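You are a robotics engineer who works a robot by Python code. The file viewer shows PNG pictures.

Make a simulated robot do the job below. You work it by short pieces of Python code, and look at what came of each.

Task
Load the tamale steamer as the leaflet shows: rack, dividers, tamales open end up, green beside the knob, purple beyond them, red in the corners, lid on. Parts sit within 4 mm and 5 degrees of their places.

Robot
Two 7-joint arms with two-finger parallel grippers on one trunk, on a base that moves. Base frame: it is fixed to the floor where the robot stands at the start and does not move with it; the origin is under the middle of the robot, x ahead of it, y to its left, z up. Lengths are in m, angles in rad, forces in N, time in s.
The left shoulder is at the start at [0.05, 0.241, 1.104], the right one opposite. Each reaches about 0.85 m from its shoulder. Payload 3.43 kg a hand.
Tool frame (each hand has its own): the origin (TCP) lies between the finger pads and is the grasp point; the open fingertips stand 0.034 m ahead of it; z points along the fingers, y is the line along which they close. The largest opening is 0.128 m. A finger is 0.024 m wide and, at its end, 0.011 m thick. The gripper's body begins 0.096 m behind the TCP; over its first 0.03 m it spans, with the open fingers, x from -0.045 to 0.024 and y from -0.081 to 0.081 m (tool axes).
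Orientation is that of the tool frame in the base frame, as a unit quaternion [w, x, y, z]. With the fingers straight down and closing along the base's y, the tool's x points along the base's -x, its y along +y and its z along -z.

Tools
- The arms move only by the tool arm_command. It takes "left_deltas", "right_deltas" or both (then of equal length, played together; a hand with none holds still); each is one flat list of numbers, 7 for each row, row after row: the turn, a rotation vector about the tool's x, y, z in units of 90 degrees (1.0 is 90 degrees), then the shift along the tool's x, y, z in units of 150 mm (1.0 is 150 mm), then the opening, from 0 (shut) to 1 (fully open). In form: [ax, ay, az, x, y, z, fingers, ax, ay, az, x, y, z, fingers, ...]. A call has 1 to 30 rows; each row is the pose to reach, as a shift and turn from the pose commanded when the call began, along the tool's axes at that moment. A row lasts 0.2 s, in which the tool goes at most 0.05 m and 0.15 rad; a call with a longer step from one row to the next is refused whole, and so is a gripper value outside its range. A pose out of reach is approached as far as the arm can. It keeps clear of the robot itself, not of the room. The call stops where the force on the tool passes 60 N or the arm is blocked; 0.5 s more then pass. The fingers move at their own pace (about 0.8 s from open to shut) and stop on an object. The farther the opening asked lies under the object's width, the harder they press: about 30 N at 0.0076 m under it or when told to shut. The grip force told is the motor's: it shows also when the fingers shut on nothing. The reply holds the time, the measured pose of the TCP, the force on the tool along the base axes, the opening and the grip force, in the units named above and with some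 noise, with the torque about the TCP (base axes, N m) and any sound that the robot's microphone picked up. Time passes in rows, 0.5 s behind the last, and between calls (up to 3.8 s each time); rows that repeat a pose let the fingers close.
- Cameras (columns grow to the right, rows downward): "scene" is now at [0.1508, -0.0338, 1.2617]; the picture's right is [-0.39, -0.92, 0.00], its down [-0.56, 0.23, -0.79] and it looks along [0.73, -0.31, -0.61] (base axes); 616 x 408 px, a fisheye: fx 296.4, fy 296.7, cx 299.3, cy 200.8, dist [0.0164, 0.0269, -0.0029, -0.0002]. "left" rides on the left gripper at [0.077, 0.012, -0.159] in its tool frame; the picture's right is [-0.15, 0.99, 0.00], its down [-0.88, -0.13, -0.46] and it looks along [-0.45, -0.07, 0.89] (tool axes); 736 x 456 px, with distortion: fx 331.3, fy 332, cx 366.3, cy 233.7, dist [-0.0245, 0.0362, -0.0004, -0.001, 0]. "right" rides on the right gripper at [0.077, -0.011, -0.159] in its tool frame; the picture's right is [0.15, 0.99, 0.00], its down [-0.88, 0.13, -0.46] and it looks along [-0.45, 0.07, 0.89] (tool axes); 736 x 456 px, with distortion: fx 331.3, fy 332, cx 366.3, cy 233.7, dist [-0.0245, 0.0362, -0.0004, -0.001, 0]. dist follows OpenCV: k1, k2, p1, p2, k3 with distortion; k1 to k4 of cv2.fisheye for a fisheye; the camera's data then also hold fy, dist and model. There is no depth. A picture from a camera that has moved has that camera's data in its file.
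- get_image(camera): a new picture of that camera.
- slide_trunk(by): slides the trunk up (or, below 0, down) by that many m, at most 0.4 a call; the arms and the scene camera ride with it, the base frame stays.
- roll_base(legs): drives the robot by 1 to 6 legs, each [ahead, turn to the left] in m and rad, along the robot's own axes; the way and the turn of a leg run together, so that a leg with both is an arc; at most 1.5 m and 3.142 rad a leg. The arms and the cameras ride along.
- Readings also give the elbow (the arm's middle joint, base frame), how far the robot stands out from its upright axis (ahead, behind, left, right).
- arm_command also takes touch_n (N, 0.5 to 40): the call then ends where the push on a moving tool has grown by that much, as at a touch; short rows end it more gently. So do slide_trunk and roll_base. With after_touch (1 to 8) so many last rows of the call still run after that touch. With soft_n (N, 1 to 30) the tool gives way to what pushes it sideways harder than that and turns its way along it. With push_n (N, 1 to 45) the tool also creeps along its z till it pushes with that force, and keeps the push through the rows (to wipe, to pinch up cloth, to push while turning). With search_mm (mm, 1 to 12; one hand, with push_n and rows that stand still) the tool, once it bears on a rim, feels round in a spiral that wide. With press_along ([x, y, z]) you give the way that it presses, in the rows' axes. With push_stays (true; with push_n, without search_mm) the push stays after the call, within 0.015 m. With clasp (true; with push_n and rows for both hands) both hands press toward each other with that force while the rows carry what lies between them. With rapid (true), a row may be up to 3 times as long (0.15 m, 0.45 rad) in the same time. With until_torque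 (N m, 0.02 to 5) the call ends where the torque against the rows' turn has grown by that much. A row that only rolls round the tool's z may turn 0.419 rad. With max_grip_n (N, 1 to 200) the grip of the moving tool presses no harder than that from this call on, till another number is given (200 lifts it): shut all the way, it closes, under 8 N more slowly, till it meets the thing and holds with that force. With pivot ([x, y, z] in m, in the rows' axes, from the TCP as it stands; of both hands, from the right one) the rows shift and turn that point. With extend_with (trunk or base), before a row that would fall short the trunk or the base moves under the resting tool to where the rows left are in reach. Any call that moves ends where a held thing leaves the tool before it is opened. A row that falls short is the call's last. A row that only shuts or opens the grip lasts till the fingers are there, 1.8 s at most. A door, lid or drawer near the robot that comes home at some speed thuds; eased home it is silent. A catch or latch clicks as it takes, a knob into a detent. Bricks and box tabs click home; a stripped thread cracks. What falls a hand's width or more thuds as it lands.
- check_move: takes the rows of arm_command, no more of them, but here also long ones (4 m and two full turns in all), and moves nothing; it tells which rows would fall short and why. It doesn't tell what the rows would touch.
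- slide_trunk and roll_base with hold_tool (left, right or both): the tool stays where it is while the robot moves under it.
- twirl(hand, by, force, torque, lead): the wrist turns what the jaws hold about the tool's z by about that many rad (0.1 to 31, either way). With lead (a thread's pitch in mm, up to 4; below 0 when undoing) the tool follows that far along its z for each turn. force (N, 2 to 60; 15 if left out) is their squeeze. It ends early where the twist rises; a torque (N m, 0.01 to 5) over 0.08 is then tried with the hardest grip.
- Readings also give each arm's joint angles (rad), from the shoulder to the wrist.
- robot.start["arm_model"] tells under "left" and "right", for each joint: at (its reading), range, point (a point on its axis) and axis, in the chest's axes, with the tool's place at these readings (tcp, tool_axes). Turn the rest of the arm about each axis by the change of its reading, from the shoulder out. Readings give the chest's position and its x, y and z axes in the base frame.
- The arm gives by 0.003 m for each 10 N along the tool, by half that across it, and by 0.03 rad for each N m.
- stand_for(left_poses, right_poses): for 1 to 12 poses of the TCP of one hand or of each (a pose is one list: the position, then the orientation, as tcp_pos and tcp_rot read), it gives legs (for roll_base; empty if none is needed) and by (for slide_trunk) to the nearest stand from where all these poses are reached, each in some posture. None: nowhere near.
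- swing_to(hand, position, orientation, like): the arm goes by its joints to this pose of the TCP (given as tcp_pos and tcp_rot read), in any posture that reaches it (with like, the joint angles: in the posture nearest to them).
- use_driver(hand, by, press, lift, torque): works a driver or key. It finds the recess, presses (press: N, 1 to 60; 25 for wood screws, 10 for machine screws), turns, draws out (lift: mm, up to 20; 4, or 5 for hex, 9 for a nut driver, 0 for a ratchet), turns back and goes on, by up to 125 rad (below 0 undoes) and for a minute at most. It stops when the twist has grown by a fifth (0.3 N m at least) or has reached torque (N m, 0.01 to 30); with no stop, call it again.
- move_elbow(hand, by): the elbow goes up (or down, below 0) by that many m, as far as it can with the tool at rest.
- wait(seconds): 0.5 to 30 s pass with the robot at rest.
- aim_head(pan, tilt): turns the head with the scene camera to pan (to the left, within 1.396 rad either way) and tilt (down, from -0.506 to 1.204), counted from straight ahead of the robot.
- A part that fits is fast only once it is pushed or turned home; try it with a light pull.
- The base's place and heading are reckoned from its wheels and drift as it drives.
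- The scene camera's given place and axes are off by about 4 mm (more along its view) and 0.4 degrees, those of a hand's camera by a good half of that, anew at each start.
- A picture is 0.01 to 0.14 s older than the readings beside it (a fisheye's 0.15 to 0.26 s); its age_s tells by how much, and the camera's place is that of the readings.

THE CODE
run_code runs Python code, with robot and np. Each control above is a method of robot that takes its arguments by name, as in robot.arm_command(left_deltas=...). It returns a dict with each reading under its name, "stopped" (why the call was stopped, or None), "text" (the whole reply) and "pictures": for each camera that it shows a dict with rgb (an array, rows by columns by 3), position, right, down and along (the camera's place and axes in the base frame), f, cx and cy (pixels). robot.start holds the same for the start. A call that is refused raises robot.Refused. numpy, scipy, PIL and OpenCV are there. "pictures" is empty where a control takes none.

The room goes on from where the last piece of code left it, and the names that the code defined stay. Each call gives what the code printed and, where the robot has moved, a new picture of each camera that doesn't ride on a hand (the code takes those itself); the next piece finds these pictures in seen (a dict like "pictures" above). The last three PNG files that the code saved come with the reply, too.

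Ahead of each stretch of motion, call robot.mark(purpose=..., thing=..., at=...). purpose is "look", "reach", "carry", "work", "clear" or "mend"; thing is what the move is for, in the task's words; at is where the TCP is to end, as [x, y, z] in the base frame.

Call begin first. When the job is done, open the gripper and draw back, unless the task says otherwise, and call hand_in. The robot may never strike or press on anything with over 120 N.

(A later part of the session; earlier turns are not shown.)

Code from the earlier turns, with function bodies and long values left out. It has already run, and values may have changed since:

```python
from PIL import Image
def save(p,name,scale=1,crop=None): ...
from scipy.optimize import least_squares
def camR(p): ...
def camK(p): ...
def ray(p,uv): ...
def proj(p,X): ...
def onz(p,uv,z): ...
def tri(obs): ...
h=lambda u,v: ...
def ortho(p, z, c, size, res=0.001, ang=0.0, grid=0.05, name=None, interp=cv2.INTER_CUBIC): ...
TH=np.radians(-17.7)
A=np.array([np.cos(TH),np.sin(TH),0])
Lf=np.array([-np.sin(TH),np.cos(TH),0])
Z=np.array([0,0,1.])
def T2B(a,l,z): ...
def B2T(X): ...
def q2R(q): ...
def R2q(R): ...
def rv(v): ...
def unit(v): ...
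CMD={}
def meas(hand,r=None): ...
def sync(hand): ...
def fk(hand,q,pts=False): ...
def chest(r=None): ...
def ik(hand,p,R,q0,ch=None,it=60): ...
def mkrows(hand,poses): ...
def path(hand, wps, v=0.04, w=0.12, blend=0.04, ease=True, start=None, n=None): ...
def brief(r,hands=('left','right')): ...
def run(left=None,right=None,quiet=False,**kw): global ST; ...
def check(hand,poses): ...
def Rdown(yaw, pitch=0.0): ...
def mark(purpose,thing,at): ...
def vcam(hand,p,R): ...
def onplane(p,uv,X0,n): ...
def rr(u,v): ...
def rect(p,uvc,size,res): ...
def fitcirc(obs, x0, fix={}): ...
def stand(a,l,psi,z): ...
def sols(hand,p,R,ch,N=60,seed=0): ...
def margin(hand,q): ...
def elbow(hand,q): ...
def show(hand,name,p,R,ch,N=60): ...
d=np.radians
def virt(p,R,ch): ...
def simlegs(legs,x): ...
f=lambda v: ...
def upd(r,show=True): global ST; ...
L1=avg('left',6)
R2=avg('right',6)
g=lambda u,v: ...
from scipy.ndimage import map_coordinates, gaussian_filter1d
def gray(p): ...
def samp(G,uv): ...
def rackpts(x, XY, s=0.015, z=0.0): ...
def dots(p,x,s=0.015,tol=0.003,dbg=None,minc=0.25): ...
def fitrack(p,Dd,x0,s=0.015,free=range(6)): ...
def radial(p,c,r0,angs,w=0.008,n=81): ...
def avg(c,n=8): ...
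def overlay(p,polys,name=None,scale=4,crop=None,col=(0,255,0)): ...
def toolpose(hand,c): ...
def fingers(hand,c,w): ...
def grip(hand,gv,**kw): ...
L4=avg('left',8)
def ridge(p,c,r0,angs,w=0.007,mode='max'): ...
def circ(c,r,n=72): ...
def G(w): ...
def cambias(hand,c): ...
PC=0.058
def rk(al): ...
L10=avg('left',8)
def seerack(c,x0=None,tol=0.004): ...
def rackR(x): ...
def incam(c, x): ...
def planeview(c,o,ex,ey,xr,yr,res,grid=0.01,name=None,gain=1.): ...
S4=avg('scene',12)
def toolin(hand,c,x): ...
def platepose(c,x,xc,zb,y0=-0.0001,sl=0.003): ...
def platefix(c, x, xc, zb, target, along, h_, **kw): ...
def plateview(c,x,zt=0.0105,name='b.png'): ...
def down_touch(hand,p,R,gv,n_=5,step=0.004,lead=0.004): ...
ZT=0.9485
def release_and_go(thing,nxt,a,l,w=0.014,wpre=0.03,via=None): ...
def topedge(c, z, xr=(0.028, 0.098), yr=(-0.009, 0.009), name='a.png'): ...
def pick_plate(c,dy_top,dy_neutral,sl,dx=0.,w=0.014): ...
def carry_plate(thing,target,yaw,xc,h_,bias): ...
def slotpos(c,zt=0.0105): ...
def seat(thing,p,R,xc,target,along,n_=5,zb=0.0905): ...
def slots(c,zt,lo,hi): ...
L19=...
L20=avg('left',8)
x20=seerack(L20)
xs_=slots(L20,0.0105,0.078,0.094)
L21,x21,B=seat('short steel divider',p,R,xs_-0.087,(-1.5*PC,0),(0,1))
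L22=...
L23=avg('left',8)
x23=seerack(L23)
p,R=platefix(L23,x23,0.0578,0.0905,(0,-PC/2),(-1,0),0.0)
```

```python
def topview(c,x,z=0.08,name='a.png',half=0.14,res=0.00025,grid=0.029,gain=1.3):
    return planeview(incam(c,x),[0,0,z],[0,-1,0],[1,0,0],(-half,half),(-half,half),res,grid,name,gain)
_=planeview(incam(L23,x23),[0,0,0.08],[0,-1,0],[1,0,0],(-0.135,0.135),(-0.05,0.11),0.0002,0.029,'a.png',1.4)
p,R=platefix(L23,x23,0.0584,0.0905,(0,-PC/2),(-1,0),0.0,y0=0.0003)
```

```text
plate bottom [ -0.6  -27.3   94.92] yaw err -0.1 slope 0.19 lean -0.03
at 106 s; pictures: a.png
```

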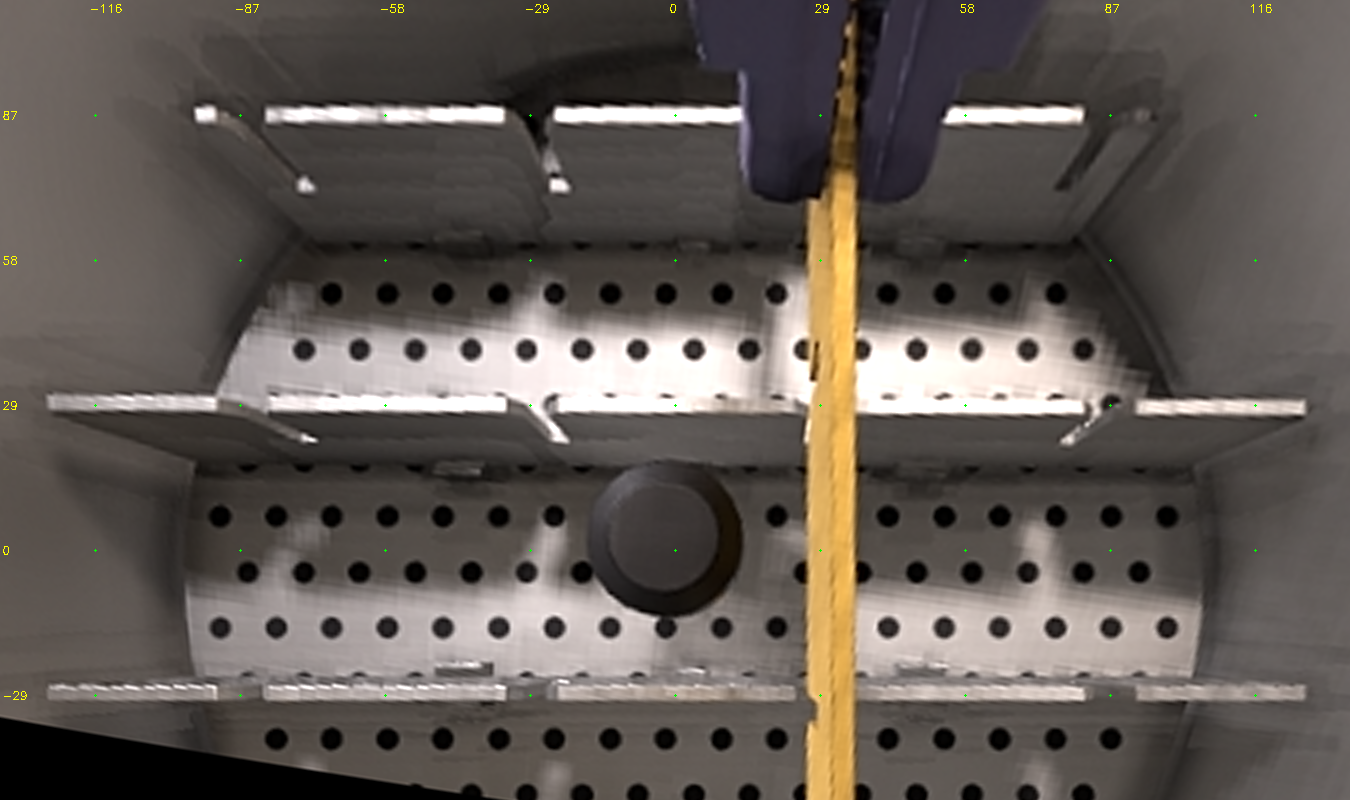

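```python
def seatb(thing,p,R,xc,target,n_=7,y0=0.0003):
    mark('work',thing,p)
    r=down_touch('left',p-Z*0.004,R,0,n_,step=0.0045,lead=0.003)
    c=avg('left',6); x=seerack(c); platefix(c,x,xc,0.0905,target,(-1,0),0.0,y0=y0)
    B,_,_=platepose(c,x,xc,0.0905); return c,x,B
L24,x24,B=seatb('long brass divider',p,R,0.0584,(0,-PC/2))
save(L24,'a.png',2)
```

```text
t=110.7 stopped=None
 left T=[0.6973 0.0806 0.9843] err=[1.4 1.1 2.7] mm [0.02 0.07 0.04] deg F=[0.9 0.6 4. ] Tq=[ 0.07 -0.03 -0.02] w=0.0025 gf=30.2 q=[1.874, -0.003, -2.119, 1.056, 2.126, -1.279, 1.105]
  left joints allow a turn about the tool's z of: [4.189, -2.094]
rack 79 [0.6374 0.1117 0.8936] [-0.67  0.25  0.15] 0.1
plate bottom [  0.66 -29.45  -0.46] yaw err -0.04 slope 0.01 lean -0.05
at 111 s; pictures: scene, a.png
```

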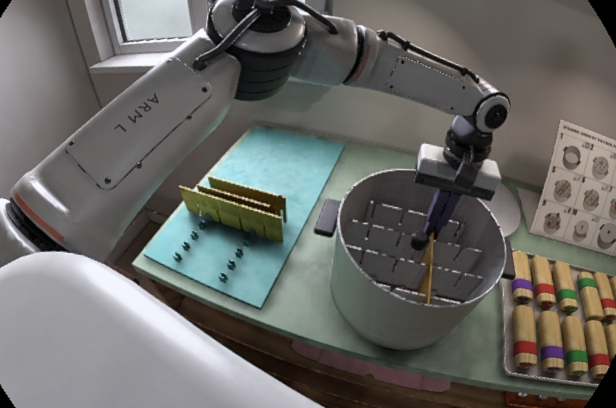

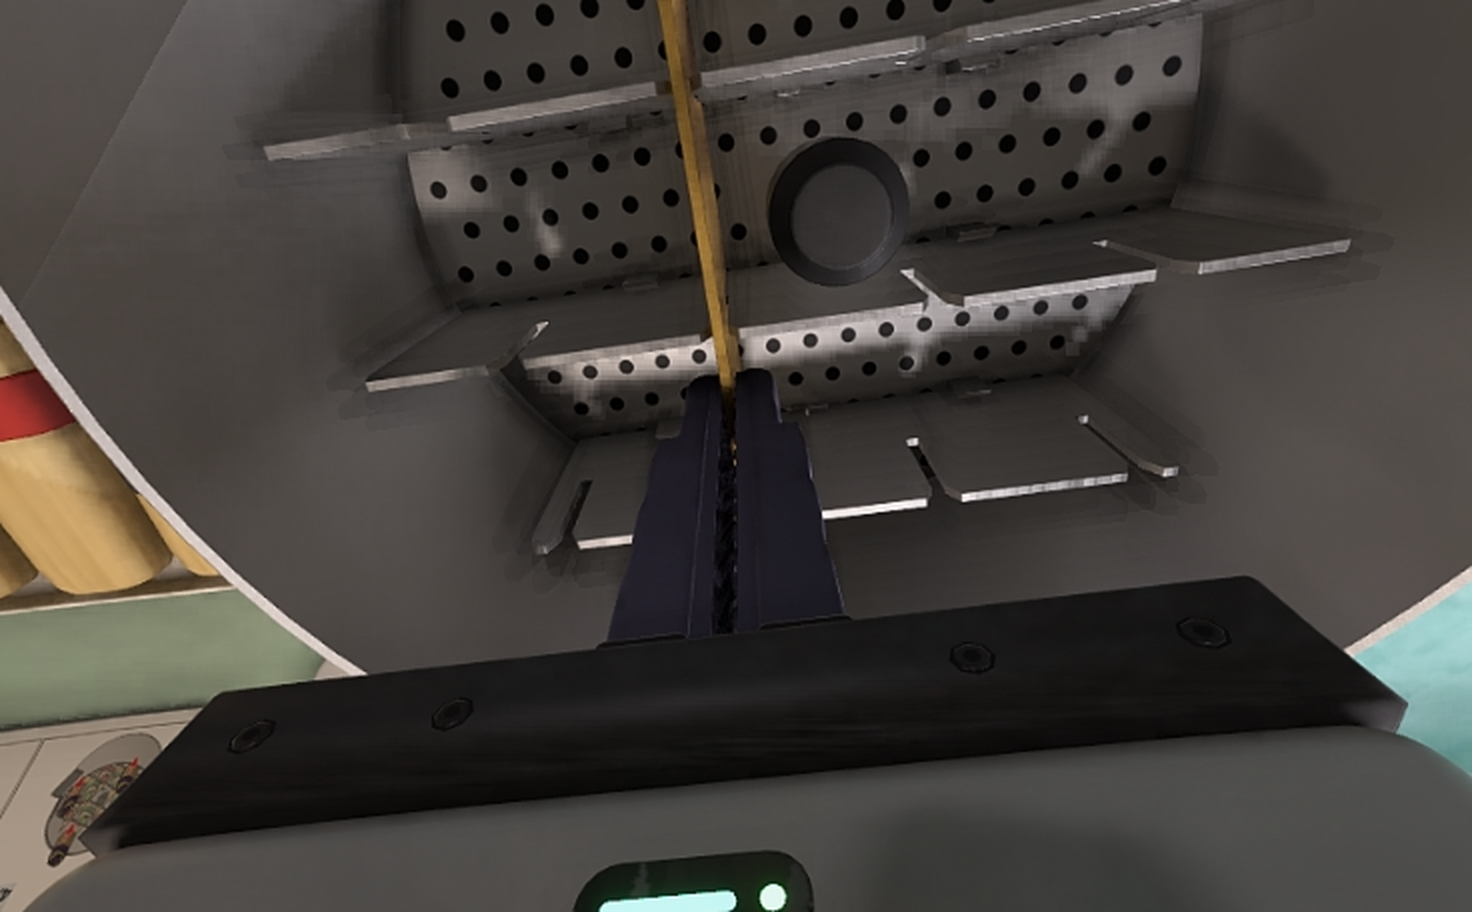

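```python
CMD['left'][0]=CMD['left'][0]+Z*0.0005*0
BL=T2B(-0.001,0,-0.001)
r=release_and_go('long brass divider','long brass divider',0.6586,0.430)
L25=avg('left',8)
o,ex,ey,y,sl,xs,prof=topedge(L25,ZT); print(y,sl,B2T(o),B2T(cambias('left',L25)[0]))
```

```text
21 every row is in reach
t=116.9 stopped=None
 left T=[0.659  0.4317 1.0041] err=[-0.6  1.7 -1.4] mm [-0.18  0.14  0.32] deg F=[ 0.   0.2 -0.3] Tq=[-0.02  0.    0.01] w=0.0304 gf=0.1 q=[2.042, 1.136, -2.065, 1.876, 1.738, -1.457, -0.717]
  left joints allow a turn about the tool's z of: [2.269, -3.665]
0.0017499999999999111 0.008000000000000042 [0.6574 0.4301 0.9485] [-0.0022  0.0001 -0.0014]
at 117 s; pictures: scene, a.png
```

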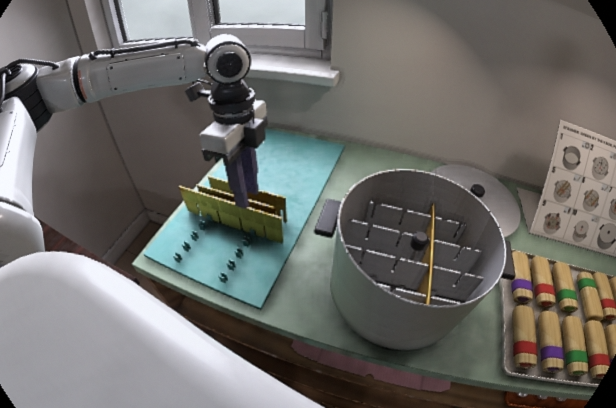

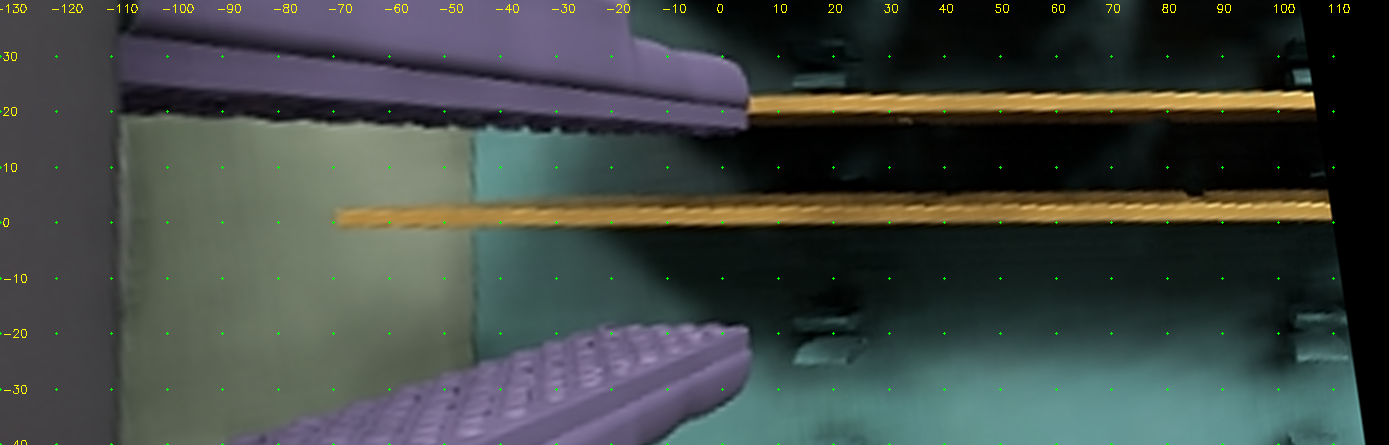

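```python
pick_plate(L25,0.0007,0.0007,0.006,dx=-0.0003,w=0.009)
r=carry_plate('long brass divider',(0,PC/2),0,0.058,0.095,T2B(0,0.001,-0.001))
L26=avg('left',8); x26=seerack(L26)
p,R=platefix(L26,x26,0.058,0.0905,(0,PC/2),(-1,0),0.0,y0=0.0003)
plateview(L26,x26)
```

```text
t=118.5 stopped=None
 left T=[0.6609 0.4292 0.9581] err=[ 0.6 -0.4 -2.3] mm [-0.02  0.16 -0.01] deg F=[ 0.4  0.  -0.1] Tq=[-0.01 -0.01 -0.03] w=0.0086 gf=0.0 q=[1.939, 1.127, -2.087, 1.876, 1.669, -1.354, -0.712]
  left joints allow a turn about the tool's z of: [2.269, -3.665]
t=119.1 stopped=None
 left T=[0.661  0.4293 0.9582] err=[ 0.7 -0.4 -2.2] mm [-0.02  0.16 -0.01] deg F=[-0.8  1.3  0.1] Tq=[0.   0.02 0.05] w=0.0023 gf=30.1 q=[1.939, 1.127, -2.086, 1.876, 1.669, -1.354, -0.71]
  left_mean force: [-0.41, -0.08, 0.08] | right_mean force: [-0.06, -0.51, -0.22] | left joints allow a turn about the tool's z of: [2.269, -3.665]
25 every row is in reach
t=124.5 stopped=None
 left T=[0.6971 0.1377 1.0782] err=[ 0.7 -0.4 -2.1] mm [0.   0.   0.14] deg F=[-0.5  0.3 -1.3] Tq=[ 0.01 -0.12  0.01] w=0.0023 gf=30.2 q=[2.068, 0.185, -2.068, 1.225, 2.173, -1.407, 1.077]
  left joints allow a turn about the tool's z of: [4.189, -2.094]
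rack 88 [0.637  0.1116 0.8927] [-0.74  0.09 -0.05] 0.09
plate bottom [ 0.04 28.93 95.3 ] yaw err -0.04 slope 0.14 lean -0.1
at 125 s; pictures: scene, b.png
```

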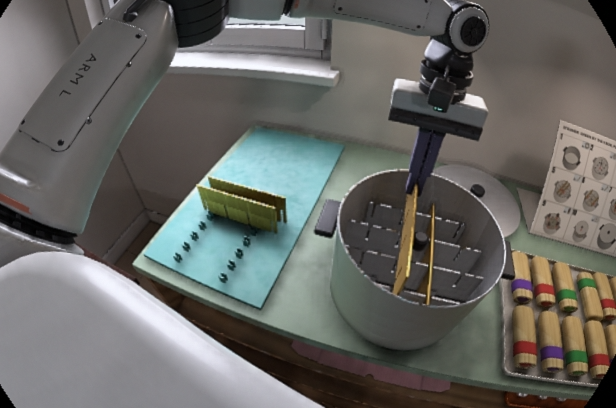

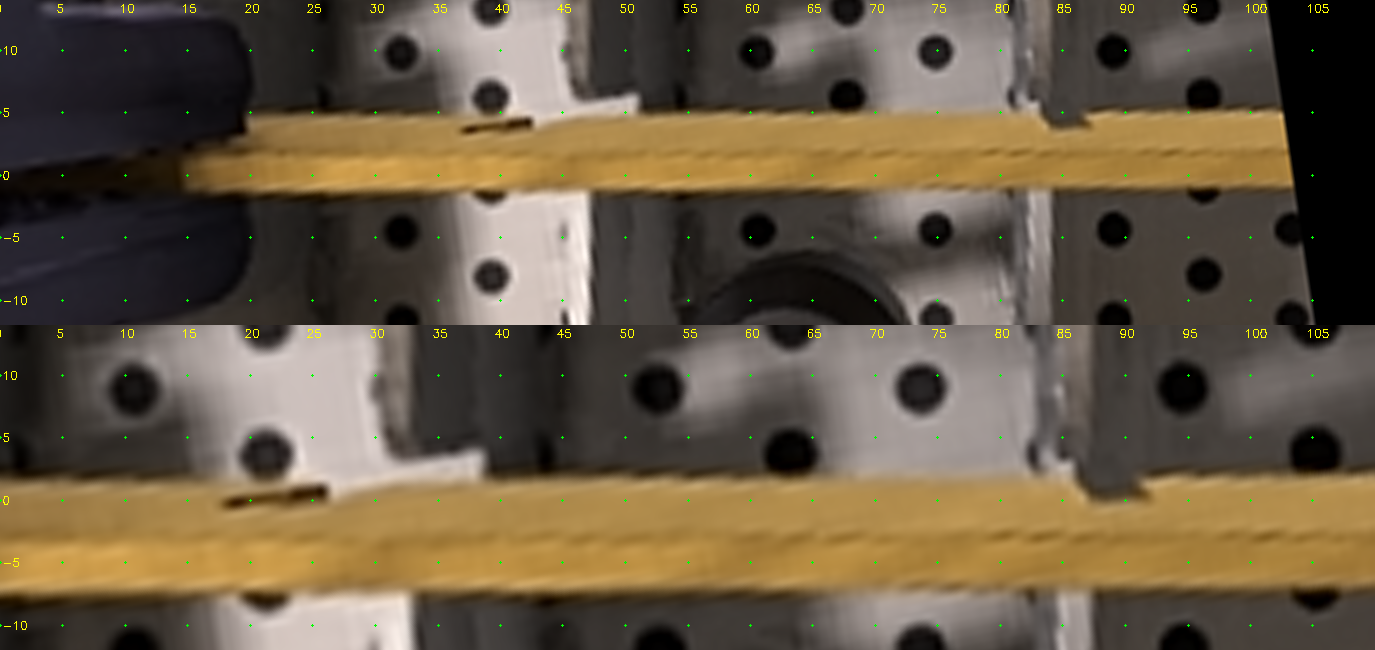

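```python
p,R=platefix(L26,x26,0.0585,0.0905,(0,PC/2),(-1,0),0.0,y0=0.0003)
L27,x27,B=seatb('long brass divider',p,R,0.0585,(0,PC/2))
if abs(B[2])<0.002:
    BL=T2B(-0.0015,0,-0.001)
    r=release_and_go('long brass divider','short brass divider',0.682,0.4807)
    L28=avg('left',8)
    o,ex,ey,y,sl,xs,prof=topedge(L28,ZT); print(y,sl,B2T(o),B2T(cambias('left',L28)[0]))
```

```text
plate bottom [-0.46 28.93 95.3 ] yaw err -0.04 slope 0.14 lean -0.1
t=129.4 stopped=None
 left T=[0.697  0.1392 0.9819] err=[0.3 1.  0.8] mm [0.   0.14 0.1 ] deg F=[1.4 0.  3. ] Tq=[0.01 0.09 0.03] w=0.0023 gf=29.8 q=[1.927, 0.182, -2.136, 1.281, 2.077, -1.229, 1.121]
  left joints allow a turn about the tool's z of: [4.189, -2.094]
rack 68 [0.6369 0.1111 0.8926] [-0.71  0.16 -0.04] 0.18
plate bottom [ 0.25 29.39 -1.29] yaw err -0.07 slope 0.12 lean -0.05
22 every row is in reach
t=135.6 stopped=None
 left T=[0.6808 0.4816 1.0045] err=[-2.7  0.9 -1. ] mm [-0.07 -0.09  0.16] deg F=[ 0.4 -0.7  0. ] Tq=[ 0.   -0.01 -0.01] w=0.0302 gf=0.0 q=[2.014, 1.208, -2.035, 1.758, 1.714, -1.494, -0.894]
  left joints allow a turn about the tool's z of: [2.094, -3.84]
0.0008499999999999165 0.012000000000000045 [0.6803 0.4799 0.9485] [-0.0032 -0.0008 -0.0014]
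at 136 s; pictures: scene, a.png
```

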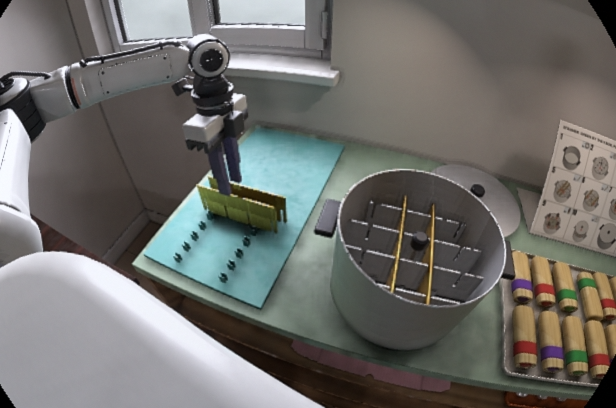

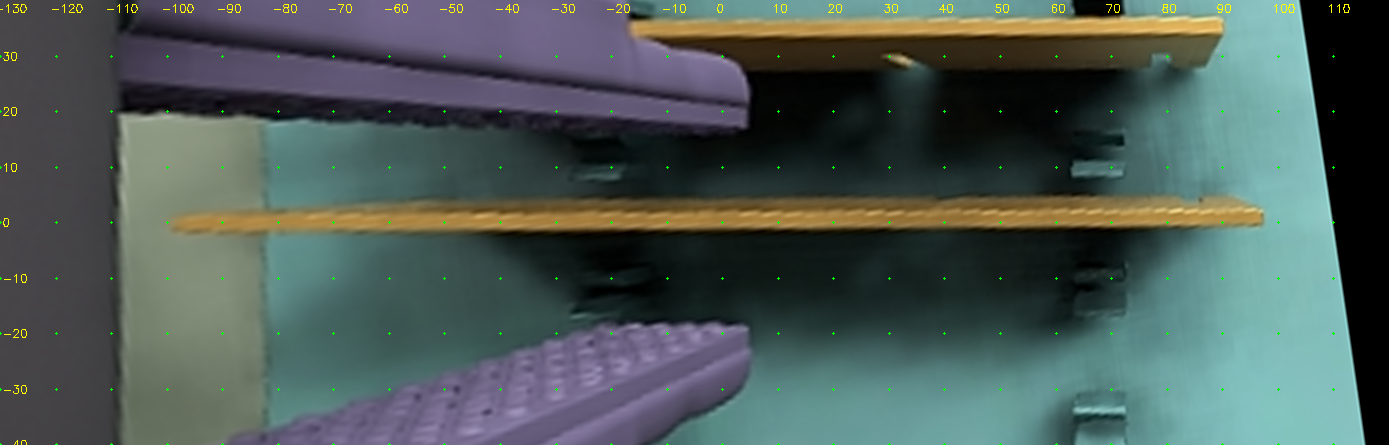

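```python
pick_plate(L28,-0.0004,-0.0004,0.006,dx=-0.001,w=0.014)
r=carry_plate('short brass divider',(0,-1.5*PC),0,0.0,0.095,T2B(0,0.0012,-0.001))
L29=avg('left',8); x29=seerack(L29)
p,R=platefix(L29,x29,0.0,0.0905,(0,-1.5*PC),(-1,0),0.0,y0=0.0003)
plateview(L29,x29)
```

```text
t=137.3 stopped=None
 left T=[0.682  0.4803 0.9595] err=[-1.1  0.6 -0.9] mm [-0.07 -0.09  0.34] deg F=[0.2 0.3 0. ] Tq=[-0.01  0.01  0.01] w=0.0144 gf=0.1 q=[1.96, 1.194, -2.11, 1.759, 1.679, -1.372, -0.885]
  left joints allow a turn about the tool's z of: [2.094, -3.84]
t=137.9 stopped=None
 left T=[0.6817 0.4803 0.9595] err=[-1.3  0.6 -0.9] mm [-0.07 -0.09  0.34] deg F=[-0.2  0.5  0.6] Tq=[-0.02 -0.01 -0.03] w=0.0026 gf=30.2 q=[1.96, 1.194, -2.11, 1.759, 1.679, -1.372, -0.885]
  left_mean force: [-0.08, 0.13, 0.15] | right_mean force: [0.35, -0.15, -0.06] | left joints allow a turn about the tool's z of: [2.094, -3.84]
25 every row is in reach
t=143.4 stopped=None
 left T=[0.6372 0.0249 1.0787] err=[-0.   2.1 -1.6] mm [-0.24  0.08  0.14] deg F=[ 0.3  0.7 -1. ] Tq=[0.02 0.02 0.  ] w=0.0023 gf=30.0 q=[2.058, -0.129, -2.026, 1.033, 2.257, -1.424, 1.21]
  left joints allow a turn about the tool's z of: [4.189, -1.92]
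rack 63 [0.6378 0.1097 0.8931] [-0.73  0.19  0.02] 0.11
plate bottom [ -0.22 -86.26  95.83] yaw err -0.08 slope 0.13 lean -0.32
at 143 s; pictures: scene, b.png
```

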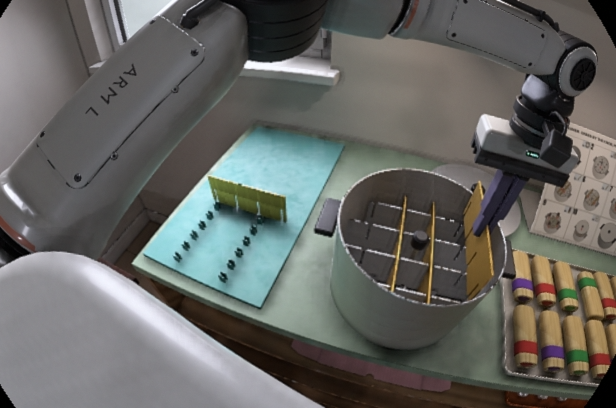

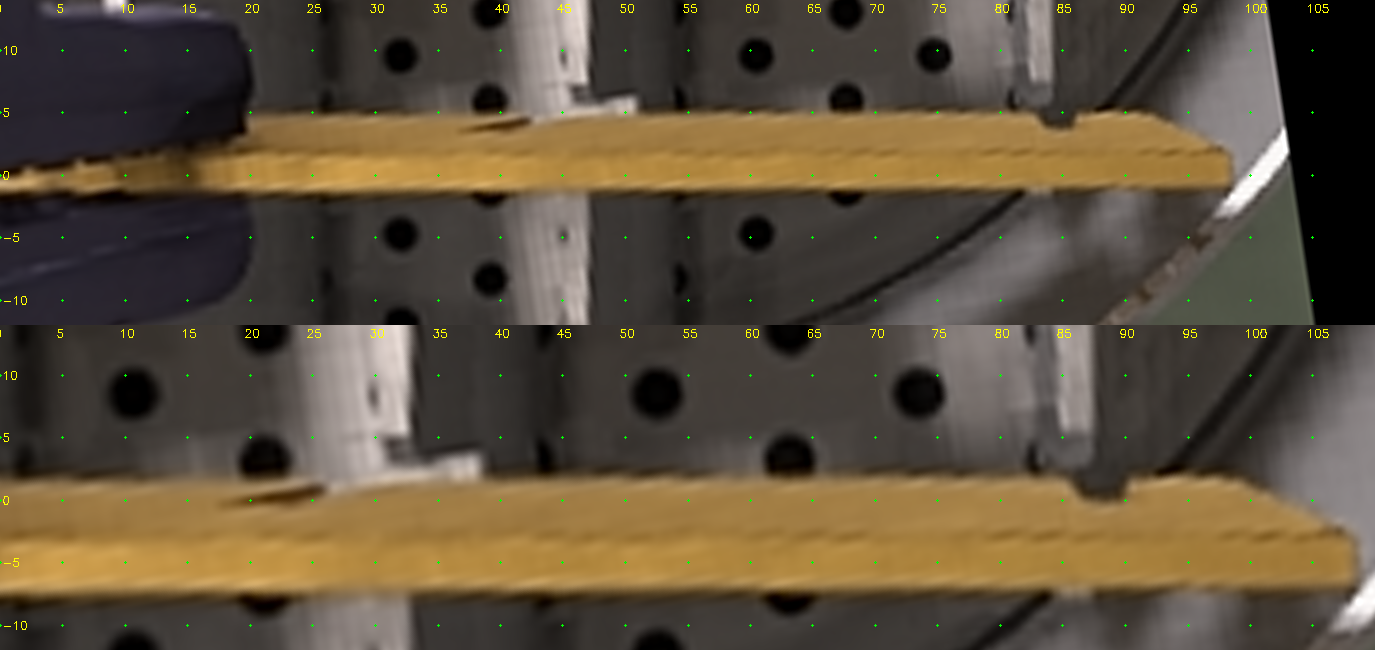

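```python
L30,x30,B=seatb('short brass divider',p,R,0.0,(0,-1.5*PC))
if abs(B[2])<0.002:
    BL=T2B(-0.002,0,-0.001)
    r=release_and_go('short brass divider','short brass divider',0.7155,0.4714)
    L31=avg('left',8)
    o,ex,ey,y,sl,xs,prof=topedge(L31,ZT); print(y,sl,B2T(o),B2T(cambias('left',L31)[0]))
```

```text
t=148.8 stopped=stopped in row 23 (left hand): the force on the tool changed by as much as was asked; the commanded pose now lies on the row's line, as far along as the tool got
 left T=[0.6386 0.0227 0.9826] err=[1.4 0.7 2.1] mm [-0.23  0.09  0.06] deg F=[ 0.   0.3 -0.5] Tq=[ 0.01  0.1  -0.02] w=0.0023 gf=29.7 q=[1.908, -0.141, -2.105, 1.096, 2.162, -1.248, 1.26]
  left joints allow a turn about the tool's z of: [4.363, -1.745] | stopped in row 23 (left hand): the force on the tool changed by as much as was asked; the commanded pose now lies on the row's line, as far along as the tool got
rack 35 [0.638  0.1093 0.8944] [-0.62  0.18 -0.06] 0.13
plate bottom [  0.45 -88.05  -0.97] yaw err -0.04 slope 0.03 lean -0.27
22 every row is in reach
t=154.8 stopped=None
 left T=[0.7158 0.4735 1.0055] err=[-1.7  2.1  0. ] mm [-0.07 -0.09  0.16] deg F=[-0.  -0.5 -0.1] Tq=[-0.01  0.04  0.02] w=0.0299 gf=0.2 q=[1.977, 1.096, -2.026, 1.6, 1.751, -1.473, -0.948]
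  left joints allow a turn about the tool's z of: [1.92, -4.014]
0.0002499999999999201 0.014000000000000047 [0.7159 0.4721 0.9485] [-0.0016  0.0007 -0.0019]
at 155 s; pictures: scene, a.png
```

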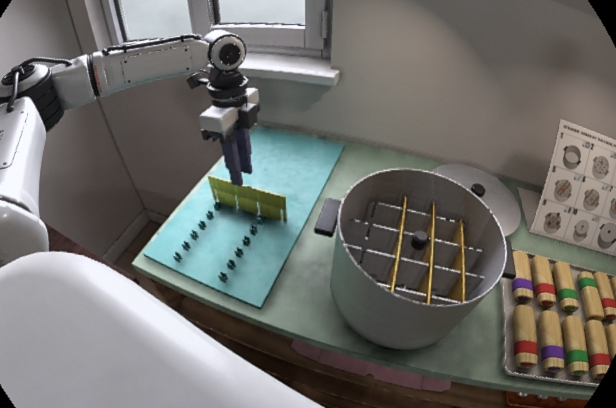

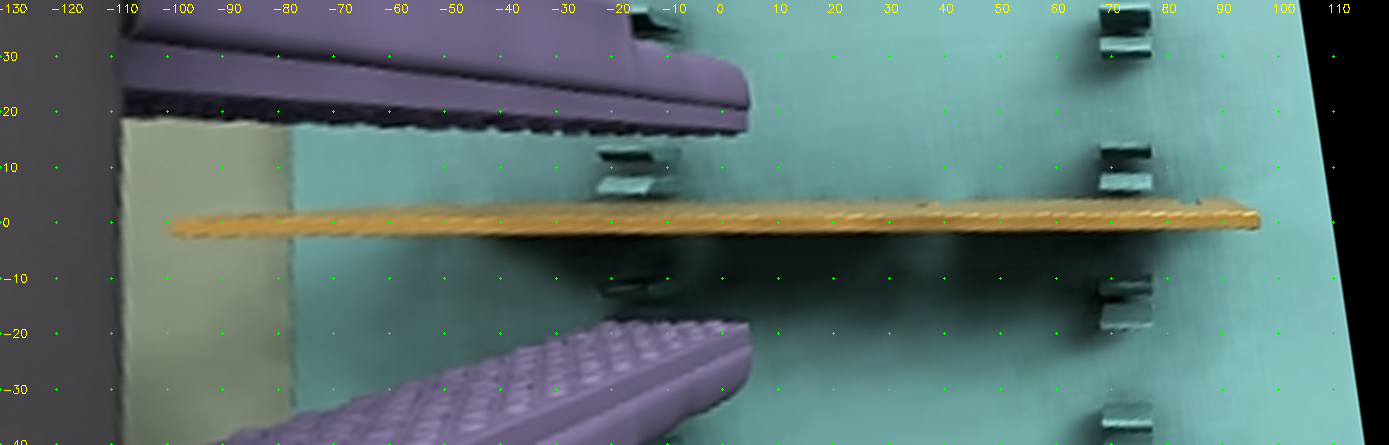

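```python
pick_plate(L31,-0.001,-0.001,0.008,dx=-0.0014,w=0.014)
r=carry_plate('short brass divider',(0,1.5*PC),0,0.0,0.095,T2B(0,0.001,-0.001))
L32=avg('left',8); x32=seerack(L32)
p,R=platefix(L32,x32,0.0003,0.0905,(0,1.5*PC),(-1,0),0.0,y0=0.0003)
plateview(L32,x32)
```

```text
t=156.5 stopped=None
 left T=[0.7157 0.4696 0.9587] err=[-0.7 -0.4 -2.2] mm [-0.07 -0.09  0.04] deg F=[-0.   0.7 -0.2] Tq=[-0.02 -0.02  0.  ] w=0.0135 gf=0.0 q=[1.918, 1.084, -2.089, 1.609, 1.726, -1.358, -0.942]
  left joints allow a turn about the tool's z of: [1.92, -4.014]
t=157.3 stopped=None
 left T=[0.7158 0.4698 0.9587] err=[-0.7 -0.3 -2.2] mm [-0.07 -0.09  0.04] deg F=[ 0.3  0.4 -0.2] Tq=[0.01 0.01 0.01] w=0.0023 gf=29.6 q=[1.918, 1.084, -2.089, 1.609, 1.726, -1.358, -0.942]
  left_mean force: [0.23, 0.29, -0.05] | right_mean force: [0.07, -0.06, -0.03] | left joints allow a turn about the tool's z of: [1.92, -4.014]
25 every row is in reach
t=163.6 stopped=None
 left T=[0.6387 0.1988 1.0789] err=[-0.4  1.8 -1.4] mm [ 0.1   0.13 -0.09] deg F=[ 0.2 -0.  -1.2] Tq=[0.02 0.01 0.01] w=0.0023 gf=30.2 q=[2.185, 0.419, -2.065, 1.642, 2.122, -1.353, 1.229]
  left joints allow a turn about the tool's z of: [4.363, -2.094]
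rack 39 [0.6368 0.1117 0.8925] [-0.61  0.17 -0.  ] 0.09
plate bottom [-0.4  87.55 95.57] yaw err -0.24 slope 0.11 lean 0.11
at 164 s; pictures: scene, b.png
```

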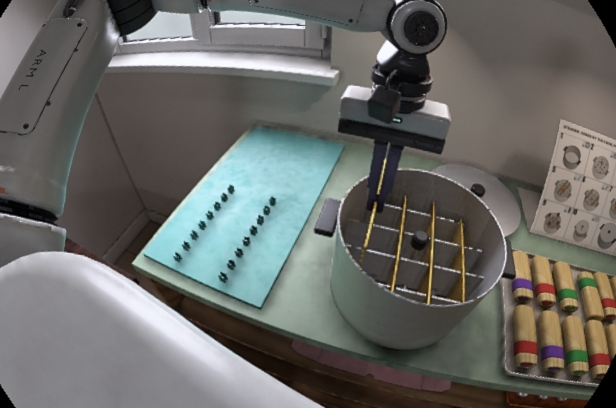

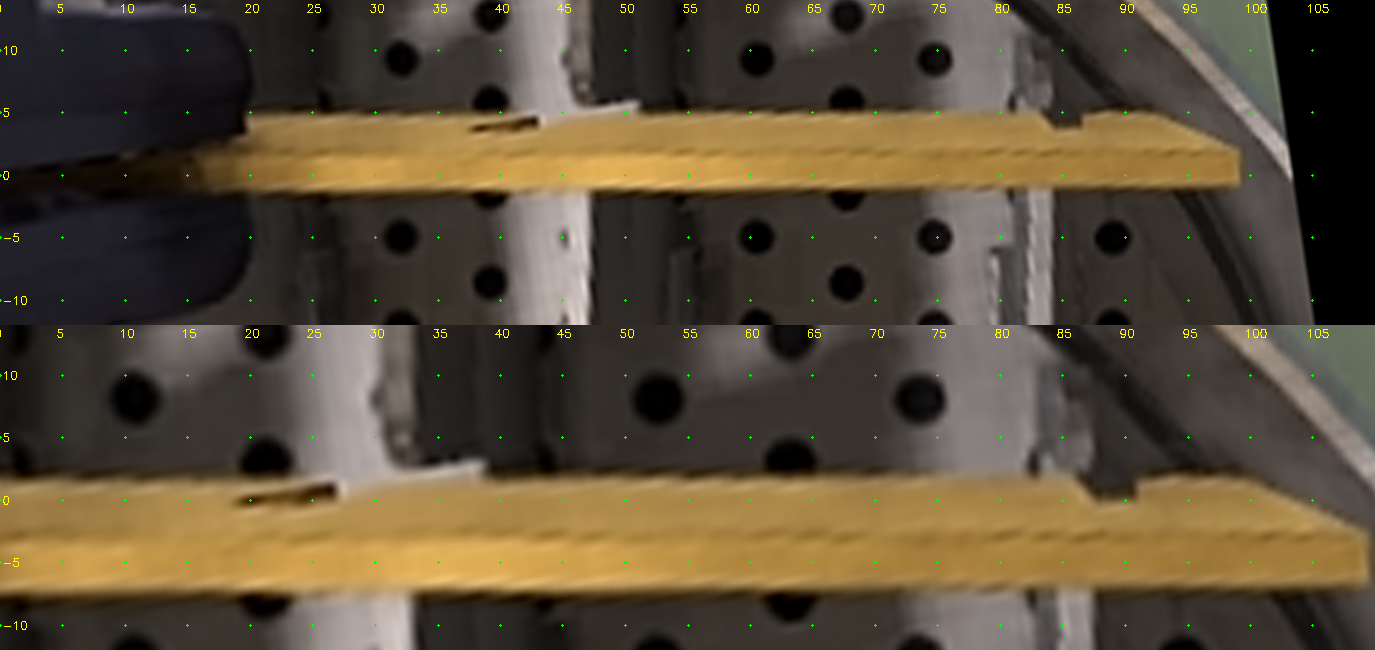

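```python
p,R=platefix(L32,x32,0.0009,0.0905,(0,1.5*PC),(-1,0),0.0,y0=0.0003)
L33,x33,B=seatb('short brass divider',p,R,0.0009,(0,1.5*PC))
pp,RR=toolpose('left',L10)
_=planeview(S4,pp+RR[:,2]*0.005,-RR[:,0],-RR[:,2],(-0.14,0.08),(-0.05,0.25),0.0004,0.02,'a.png',1.3)
a=ortho(R2,0.872,T2B(0.645,-0.33,0),(0.46,0.32),0.00035,TH,0.02,'b.png')
```

```text
plate bottom [-1.   87.55 95.57] yaw err -0.24 slope 0.11 lean 0.11
t=169.0 stopped=stopped in row 23 (left hand): the force on the tool changed by as much as was asked; the commanded pose now lies on the row's line, as far along as the tool got
 left T=[0.6399 0.1968 0.9843] err=[-0.   0.3  3.6] mm [0.11 0.13 0.26] deg F=[ 0.9  1.1 -0.5] Tq=[ 0.03 -0.1  -0.04] w=0.0023 gf=29.6 q=[2.042, 0.391, -2.168, 1.695, 1.991, -1.154, 1.299]
  left joints allow a turn about the tool's z of: [4.363, -1.92] | stopped in row 23 (left hand): the force on the tool changed by as much as was asked; the commanded pose now lies on the row's line, as far along as the tool got
rack 31 [0.6388 0.1115 0.8931] [-0.67  0.12 -0.15] 0.11
plate bottom [-0.36 86.49 -0.65] yaw err 0.26 slope 0.13 lean 0.21
at 169 s; pictures: scene, a.png, b.png
```

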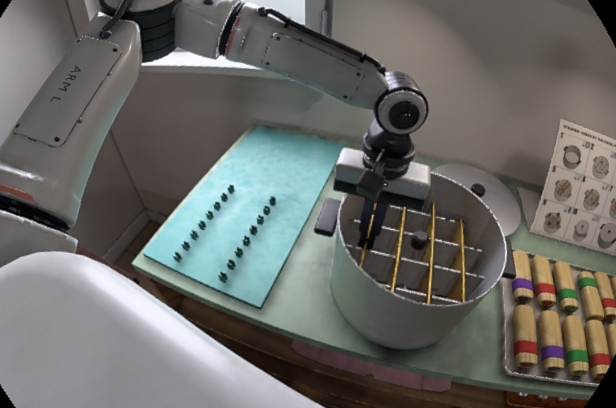

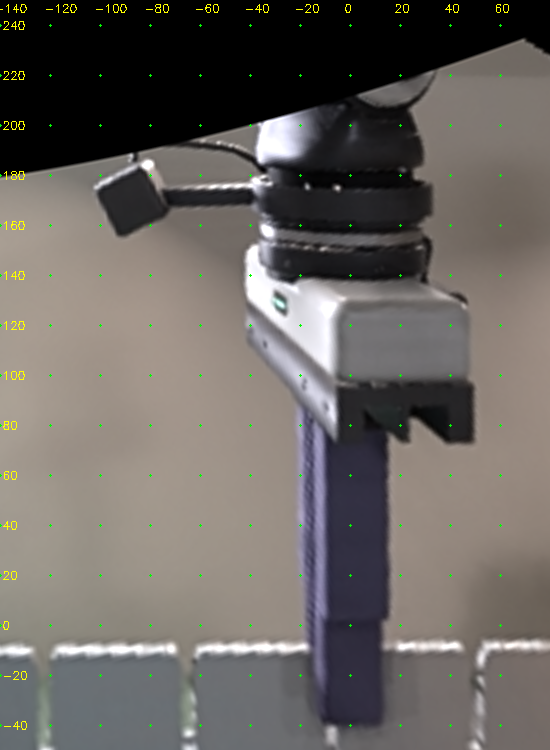

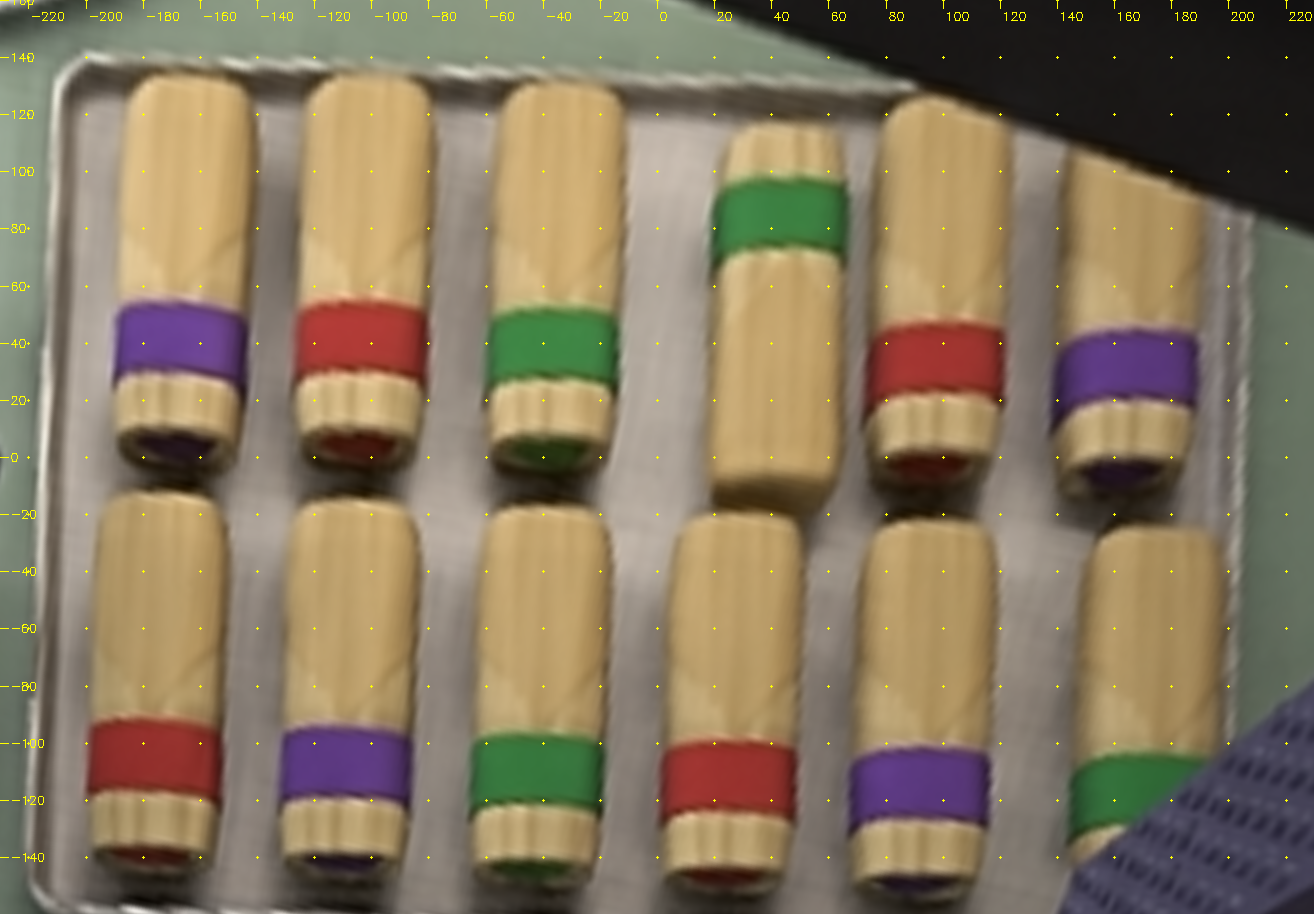

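```python
SH=dict(hw=0.0225,ht=0.017,n=2.8,t1=0.020,t2=0.045,L=0.125,s0=0.88,s1=0.8,t3=0.113)
def sect(th,sh):
    c,s=np.cos(th),np.sin(th); e=2/sh['n']
    return np.c_[sh['hw']*np.sign(c)*abs(c)**e,sh['ht']*np.sign(s)*abs(s)**e]
TT=np.linspace(0,2*np.pi,96,endpoint=False)+0.01
def ring(pose,t,sc,sh):
    o,M=pose; S_=sect(TT,sh)*sc  # M columns: wide, thin, axis(open->closed)
    return o+np.c_[S_,np.full(len(S_),t)]@M.T
def tnormals(pose,sh):
    S_=sect(TT,sh); T_=np.roll(S_,-1,0)-np.roll(S_,1,0); N=np.c_[T_[:,1],-T_[:,0],0*TT]; N/=np.linalg.norm(N,axis=1)[:,None]; return N@pose[1].T
def lying(a,l,z,yaw):
    u=np.cos(yaw)*A+np.sin(yaw)*Lf; return T2B(a,l,z),np.array([np.cross(Z,u),Z,u]).T
def chan(c,col):
    k='ch'+col
    if k not in c:
        I=np.asarray(c['rgb'],float)+4; r_,g_,b_=(I/I.sum(2,keepdims=True)).transpose(2,0,1)
        v={'G':(g_-r_+0.06)/0.3,'R':(r_-g_-0.06)/0.3,'P':(b_-g_+0.06)/0.3,'H':(r_-b_-0.03)/0.16}[col]; c[k]=np.clip(v,-0.3,1.2)
    return c[k]
def tfeat(c,pose,sh,kinds):
    # returns functions' indices of model edge points: (kind, ring t key, index, outward 3D step, channel)
    N=tnormals(pose,sh); X=ring(pose,0.03,1,sh); V=c['position']-X; V/=np.linalg.norm(V,axis=1)[:,None]; f=(N*V).sum(1); out=[]
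    if 'band' in kinds:
        for i in np.where(f>0.3)[0][::2]: out+=[('t1',0,i,-pose[1][:,2],'B'),('t2',0,i,pose[1][:,2],'B')]
    sil=[i if abs(f[i])<abs(f[(i+1)%96]) else (i+1)%96 for i in range(96) if f[i]*f[(i+1)%96]<0]
    for i in sil:
        if 'band' in kinds:
            for t in(0.025,0.029,0.033,0.037,0.041): out.append((None,t,i,N[i],'B'))
        if 'side' in kinds:
            for t in np.arange(0.052,0.106,0.005): out.append((None,t,i,N[i],'H'))
    return out
def tpts(pose,sh,F):
    S_=sect(TT,sh); return pose[0]+np.array([[*S_[i],sh[k] if k else t] for k,t,i,_,_ in F])@pose[1].T
def tedges(c,pose,sh,col,kinds,w=4,mask=None):
    F=tfeat(c,pose,sh,kinds); X=tpts(pose,sh,F); uv=proj(c,X); S_=sect(TT,sh); keep=[];E=[];Nn=[]
    for f,x,u in zip(F,X,uv):
        i=f[2]; tg=pose[1]@np.r_[S_[(i+1)%96]-S_[i-1],0] if f[0] else pose[1][:,2]
        tt=unit(proj(c,x+unit(tg)*1e-3)-u); nn=np.array([tt[1],-tt[0]]); 
        if nn@(proj(c,x+f[3]*1e-3)-u)<0: nn=-nn
        H_,W_=c['rgb'].shape[:2]
        if not(w+1<u[0]<W_-w-2 and w+1<u[1]<H_-w-2): continue
        if mask is not None and mask[int(u[1]),int(u[0])]: continue
        s=np.linspace(-w,w,8*w+1); v=map_coordinates(chan(c,col if f[4]=='B' else 'H'),(u+s[:,None]*nn).T[::-1],order=1)
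        gr=-np.gradient(gaussian_filter1d(v,2)); j=np.argmax(gr)
        if 2<j<len(s)-3 and v[max(0,j-7)]-v[min(len(s)-1,j+7)]>0.3:
            ww=np.clip(gr[max(0,j-6):j+7],0,None); keep.append(f); E.append(u+nn*(ww*s[max(0,j-6):j+7]).sum()/ww.sum()); Nn.append(nn)
    return keep,np.array(E),np.array(Nn)
def tfit(cams,posef,v0,col,sh=None,kinds=('band','side'),shfree=(),it=4,ws=(7,5,3,3),prior=None,masks=None):
    sh=dict(sh or SH); v=np.r_[v0,[sh[k] for k in shfree]]; n0=len(v0)
    def un(v): return posef(v[:n0]),dict(sh,**dict(zip(shfree,v[n0:])))
    for k in range(it):
        ps,s_=un(v); Es=[tedges(c,ps,s_,col,kinds,ws[k],None if masks is None else masks[j]) for j,c in enumerate(cams)]
        def f(v):
            ps,s_=un(v); o=[((proj(c,tpts(ps,s_,F))-E)*N_).sum(1) for c,(F,E,N_) in zip(cams,Es) if len(F)]
            if prior is not None: o.append((v[:n0]-np.array(v0))/np.array(prior))
            return np.concatenate(o)
        r=least_squares(f,v,x_scale=np.maximum(abs(v)*0,1e-3),loss='soft_l1',f_scale=0.4); v=r.x
    return v[:n0],un(v)[1],float(np.median(abs(r.fun))),[len(e[0]) for e in Es]
def tmodel(pose,sh=None):
    sh=sh or SH; cl=lambda X:np.r_[X[::3],X[:1]]
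    return [cl(ring(pose,t,s,sh)) for t,s in((0,sh['s0']),(sh['t1'],1),(sh['t2'],1),(sh['L'],sh['s1']))]
TAM={}
init={'F1':('R',-176,-116),'F2':('P',-109,-119),'F3':('G',-42,-121),'F4':('R',25,-124),'F5':('P',92,-127),'F6':('G',168,-129),'B1':('P',-167,30),'B2':('R',-104,30),'B3':('G',-37,28),'B5':('R',97,23),'B6':('P',163,21)}
for k in['B1','B2','B3','F1','F2']:
    col,x,y=init[k]; a0=0.645+y/1000-(0.008 if k[0]=='F' else 0.011)-0.02
    cams=[L1,R2]+([L4,L23] if k[0]=='B' else [])
    v,sh,e,n_=tfit(cams,lambda v:lying(*v),[a0,-0.33-x/1000,0.875,d(-1.5)],col,shfree=('hw','ht','t2'))
    print(k,v[:3],np.degrees(v[3]).round(2),{q:round(sh[q],4) for q in('hw','ht','t2')},round(e,2),n_); TAM[k]=(col,v,sh)
a=overlay(L23,sum([tmodel(lying(*TAM[k][1]),TAM[k][2]) for k in['B1','B2']],[]),None,4,(0,100,220,270))
b=overlay(L4,sum([tmodel(lying(*TAM[k][1]),TAM[k][2]) for k in['B3','B2']],[]),None,4,(0,40,180,210))
Image.fromarray(np.hstack([a,b])).save('a.png')
```

```text
B1 [ 0.6411 -0.1623  0.88  ] -2.98 {'hw': np.float64(0.023), 'ht': np.float64(0.0165), 't2': np.float64(0.0435)} 0.38 [52, 67, 42, 48]
B2 [ 0.6408 -0.2243  0.8809] -2.43 {'hw': np.float64(0.0237), 'ht': np.float64(0.016), 't2': np.float64(0.044)} 0.42 [52, 67, 57, 53]
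B3 [ 0.6388 -0.2896  0.8795] -2.94 {'hw': np.float64(0.0229), 'ht': np.float64(0.0171), 't2': np.float64(0.0434)} 0.41 [69, 64, 60, 53]
F1 [ 0.4993 -0.1538  0.879 ] -2.29 {'hw': np.float64(0.023), 'ht': np.float64(0.0184), 't2': np.float64(0.0435)} 0.19 [71, 67]
F2 [ 0.4973 -0.22    0.8784] -2.07 {'hw': np.float64(0.0232), 'ht': np.float64(0.019), 't2': np.float64(0.043)} 0.19 [71, 68]
at 169 s; pictures: a.png
```

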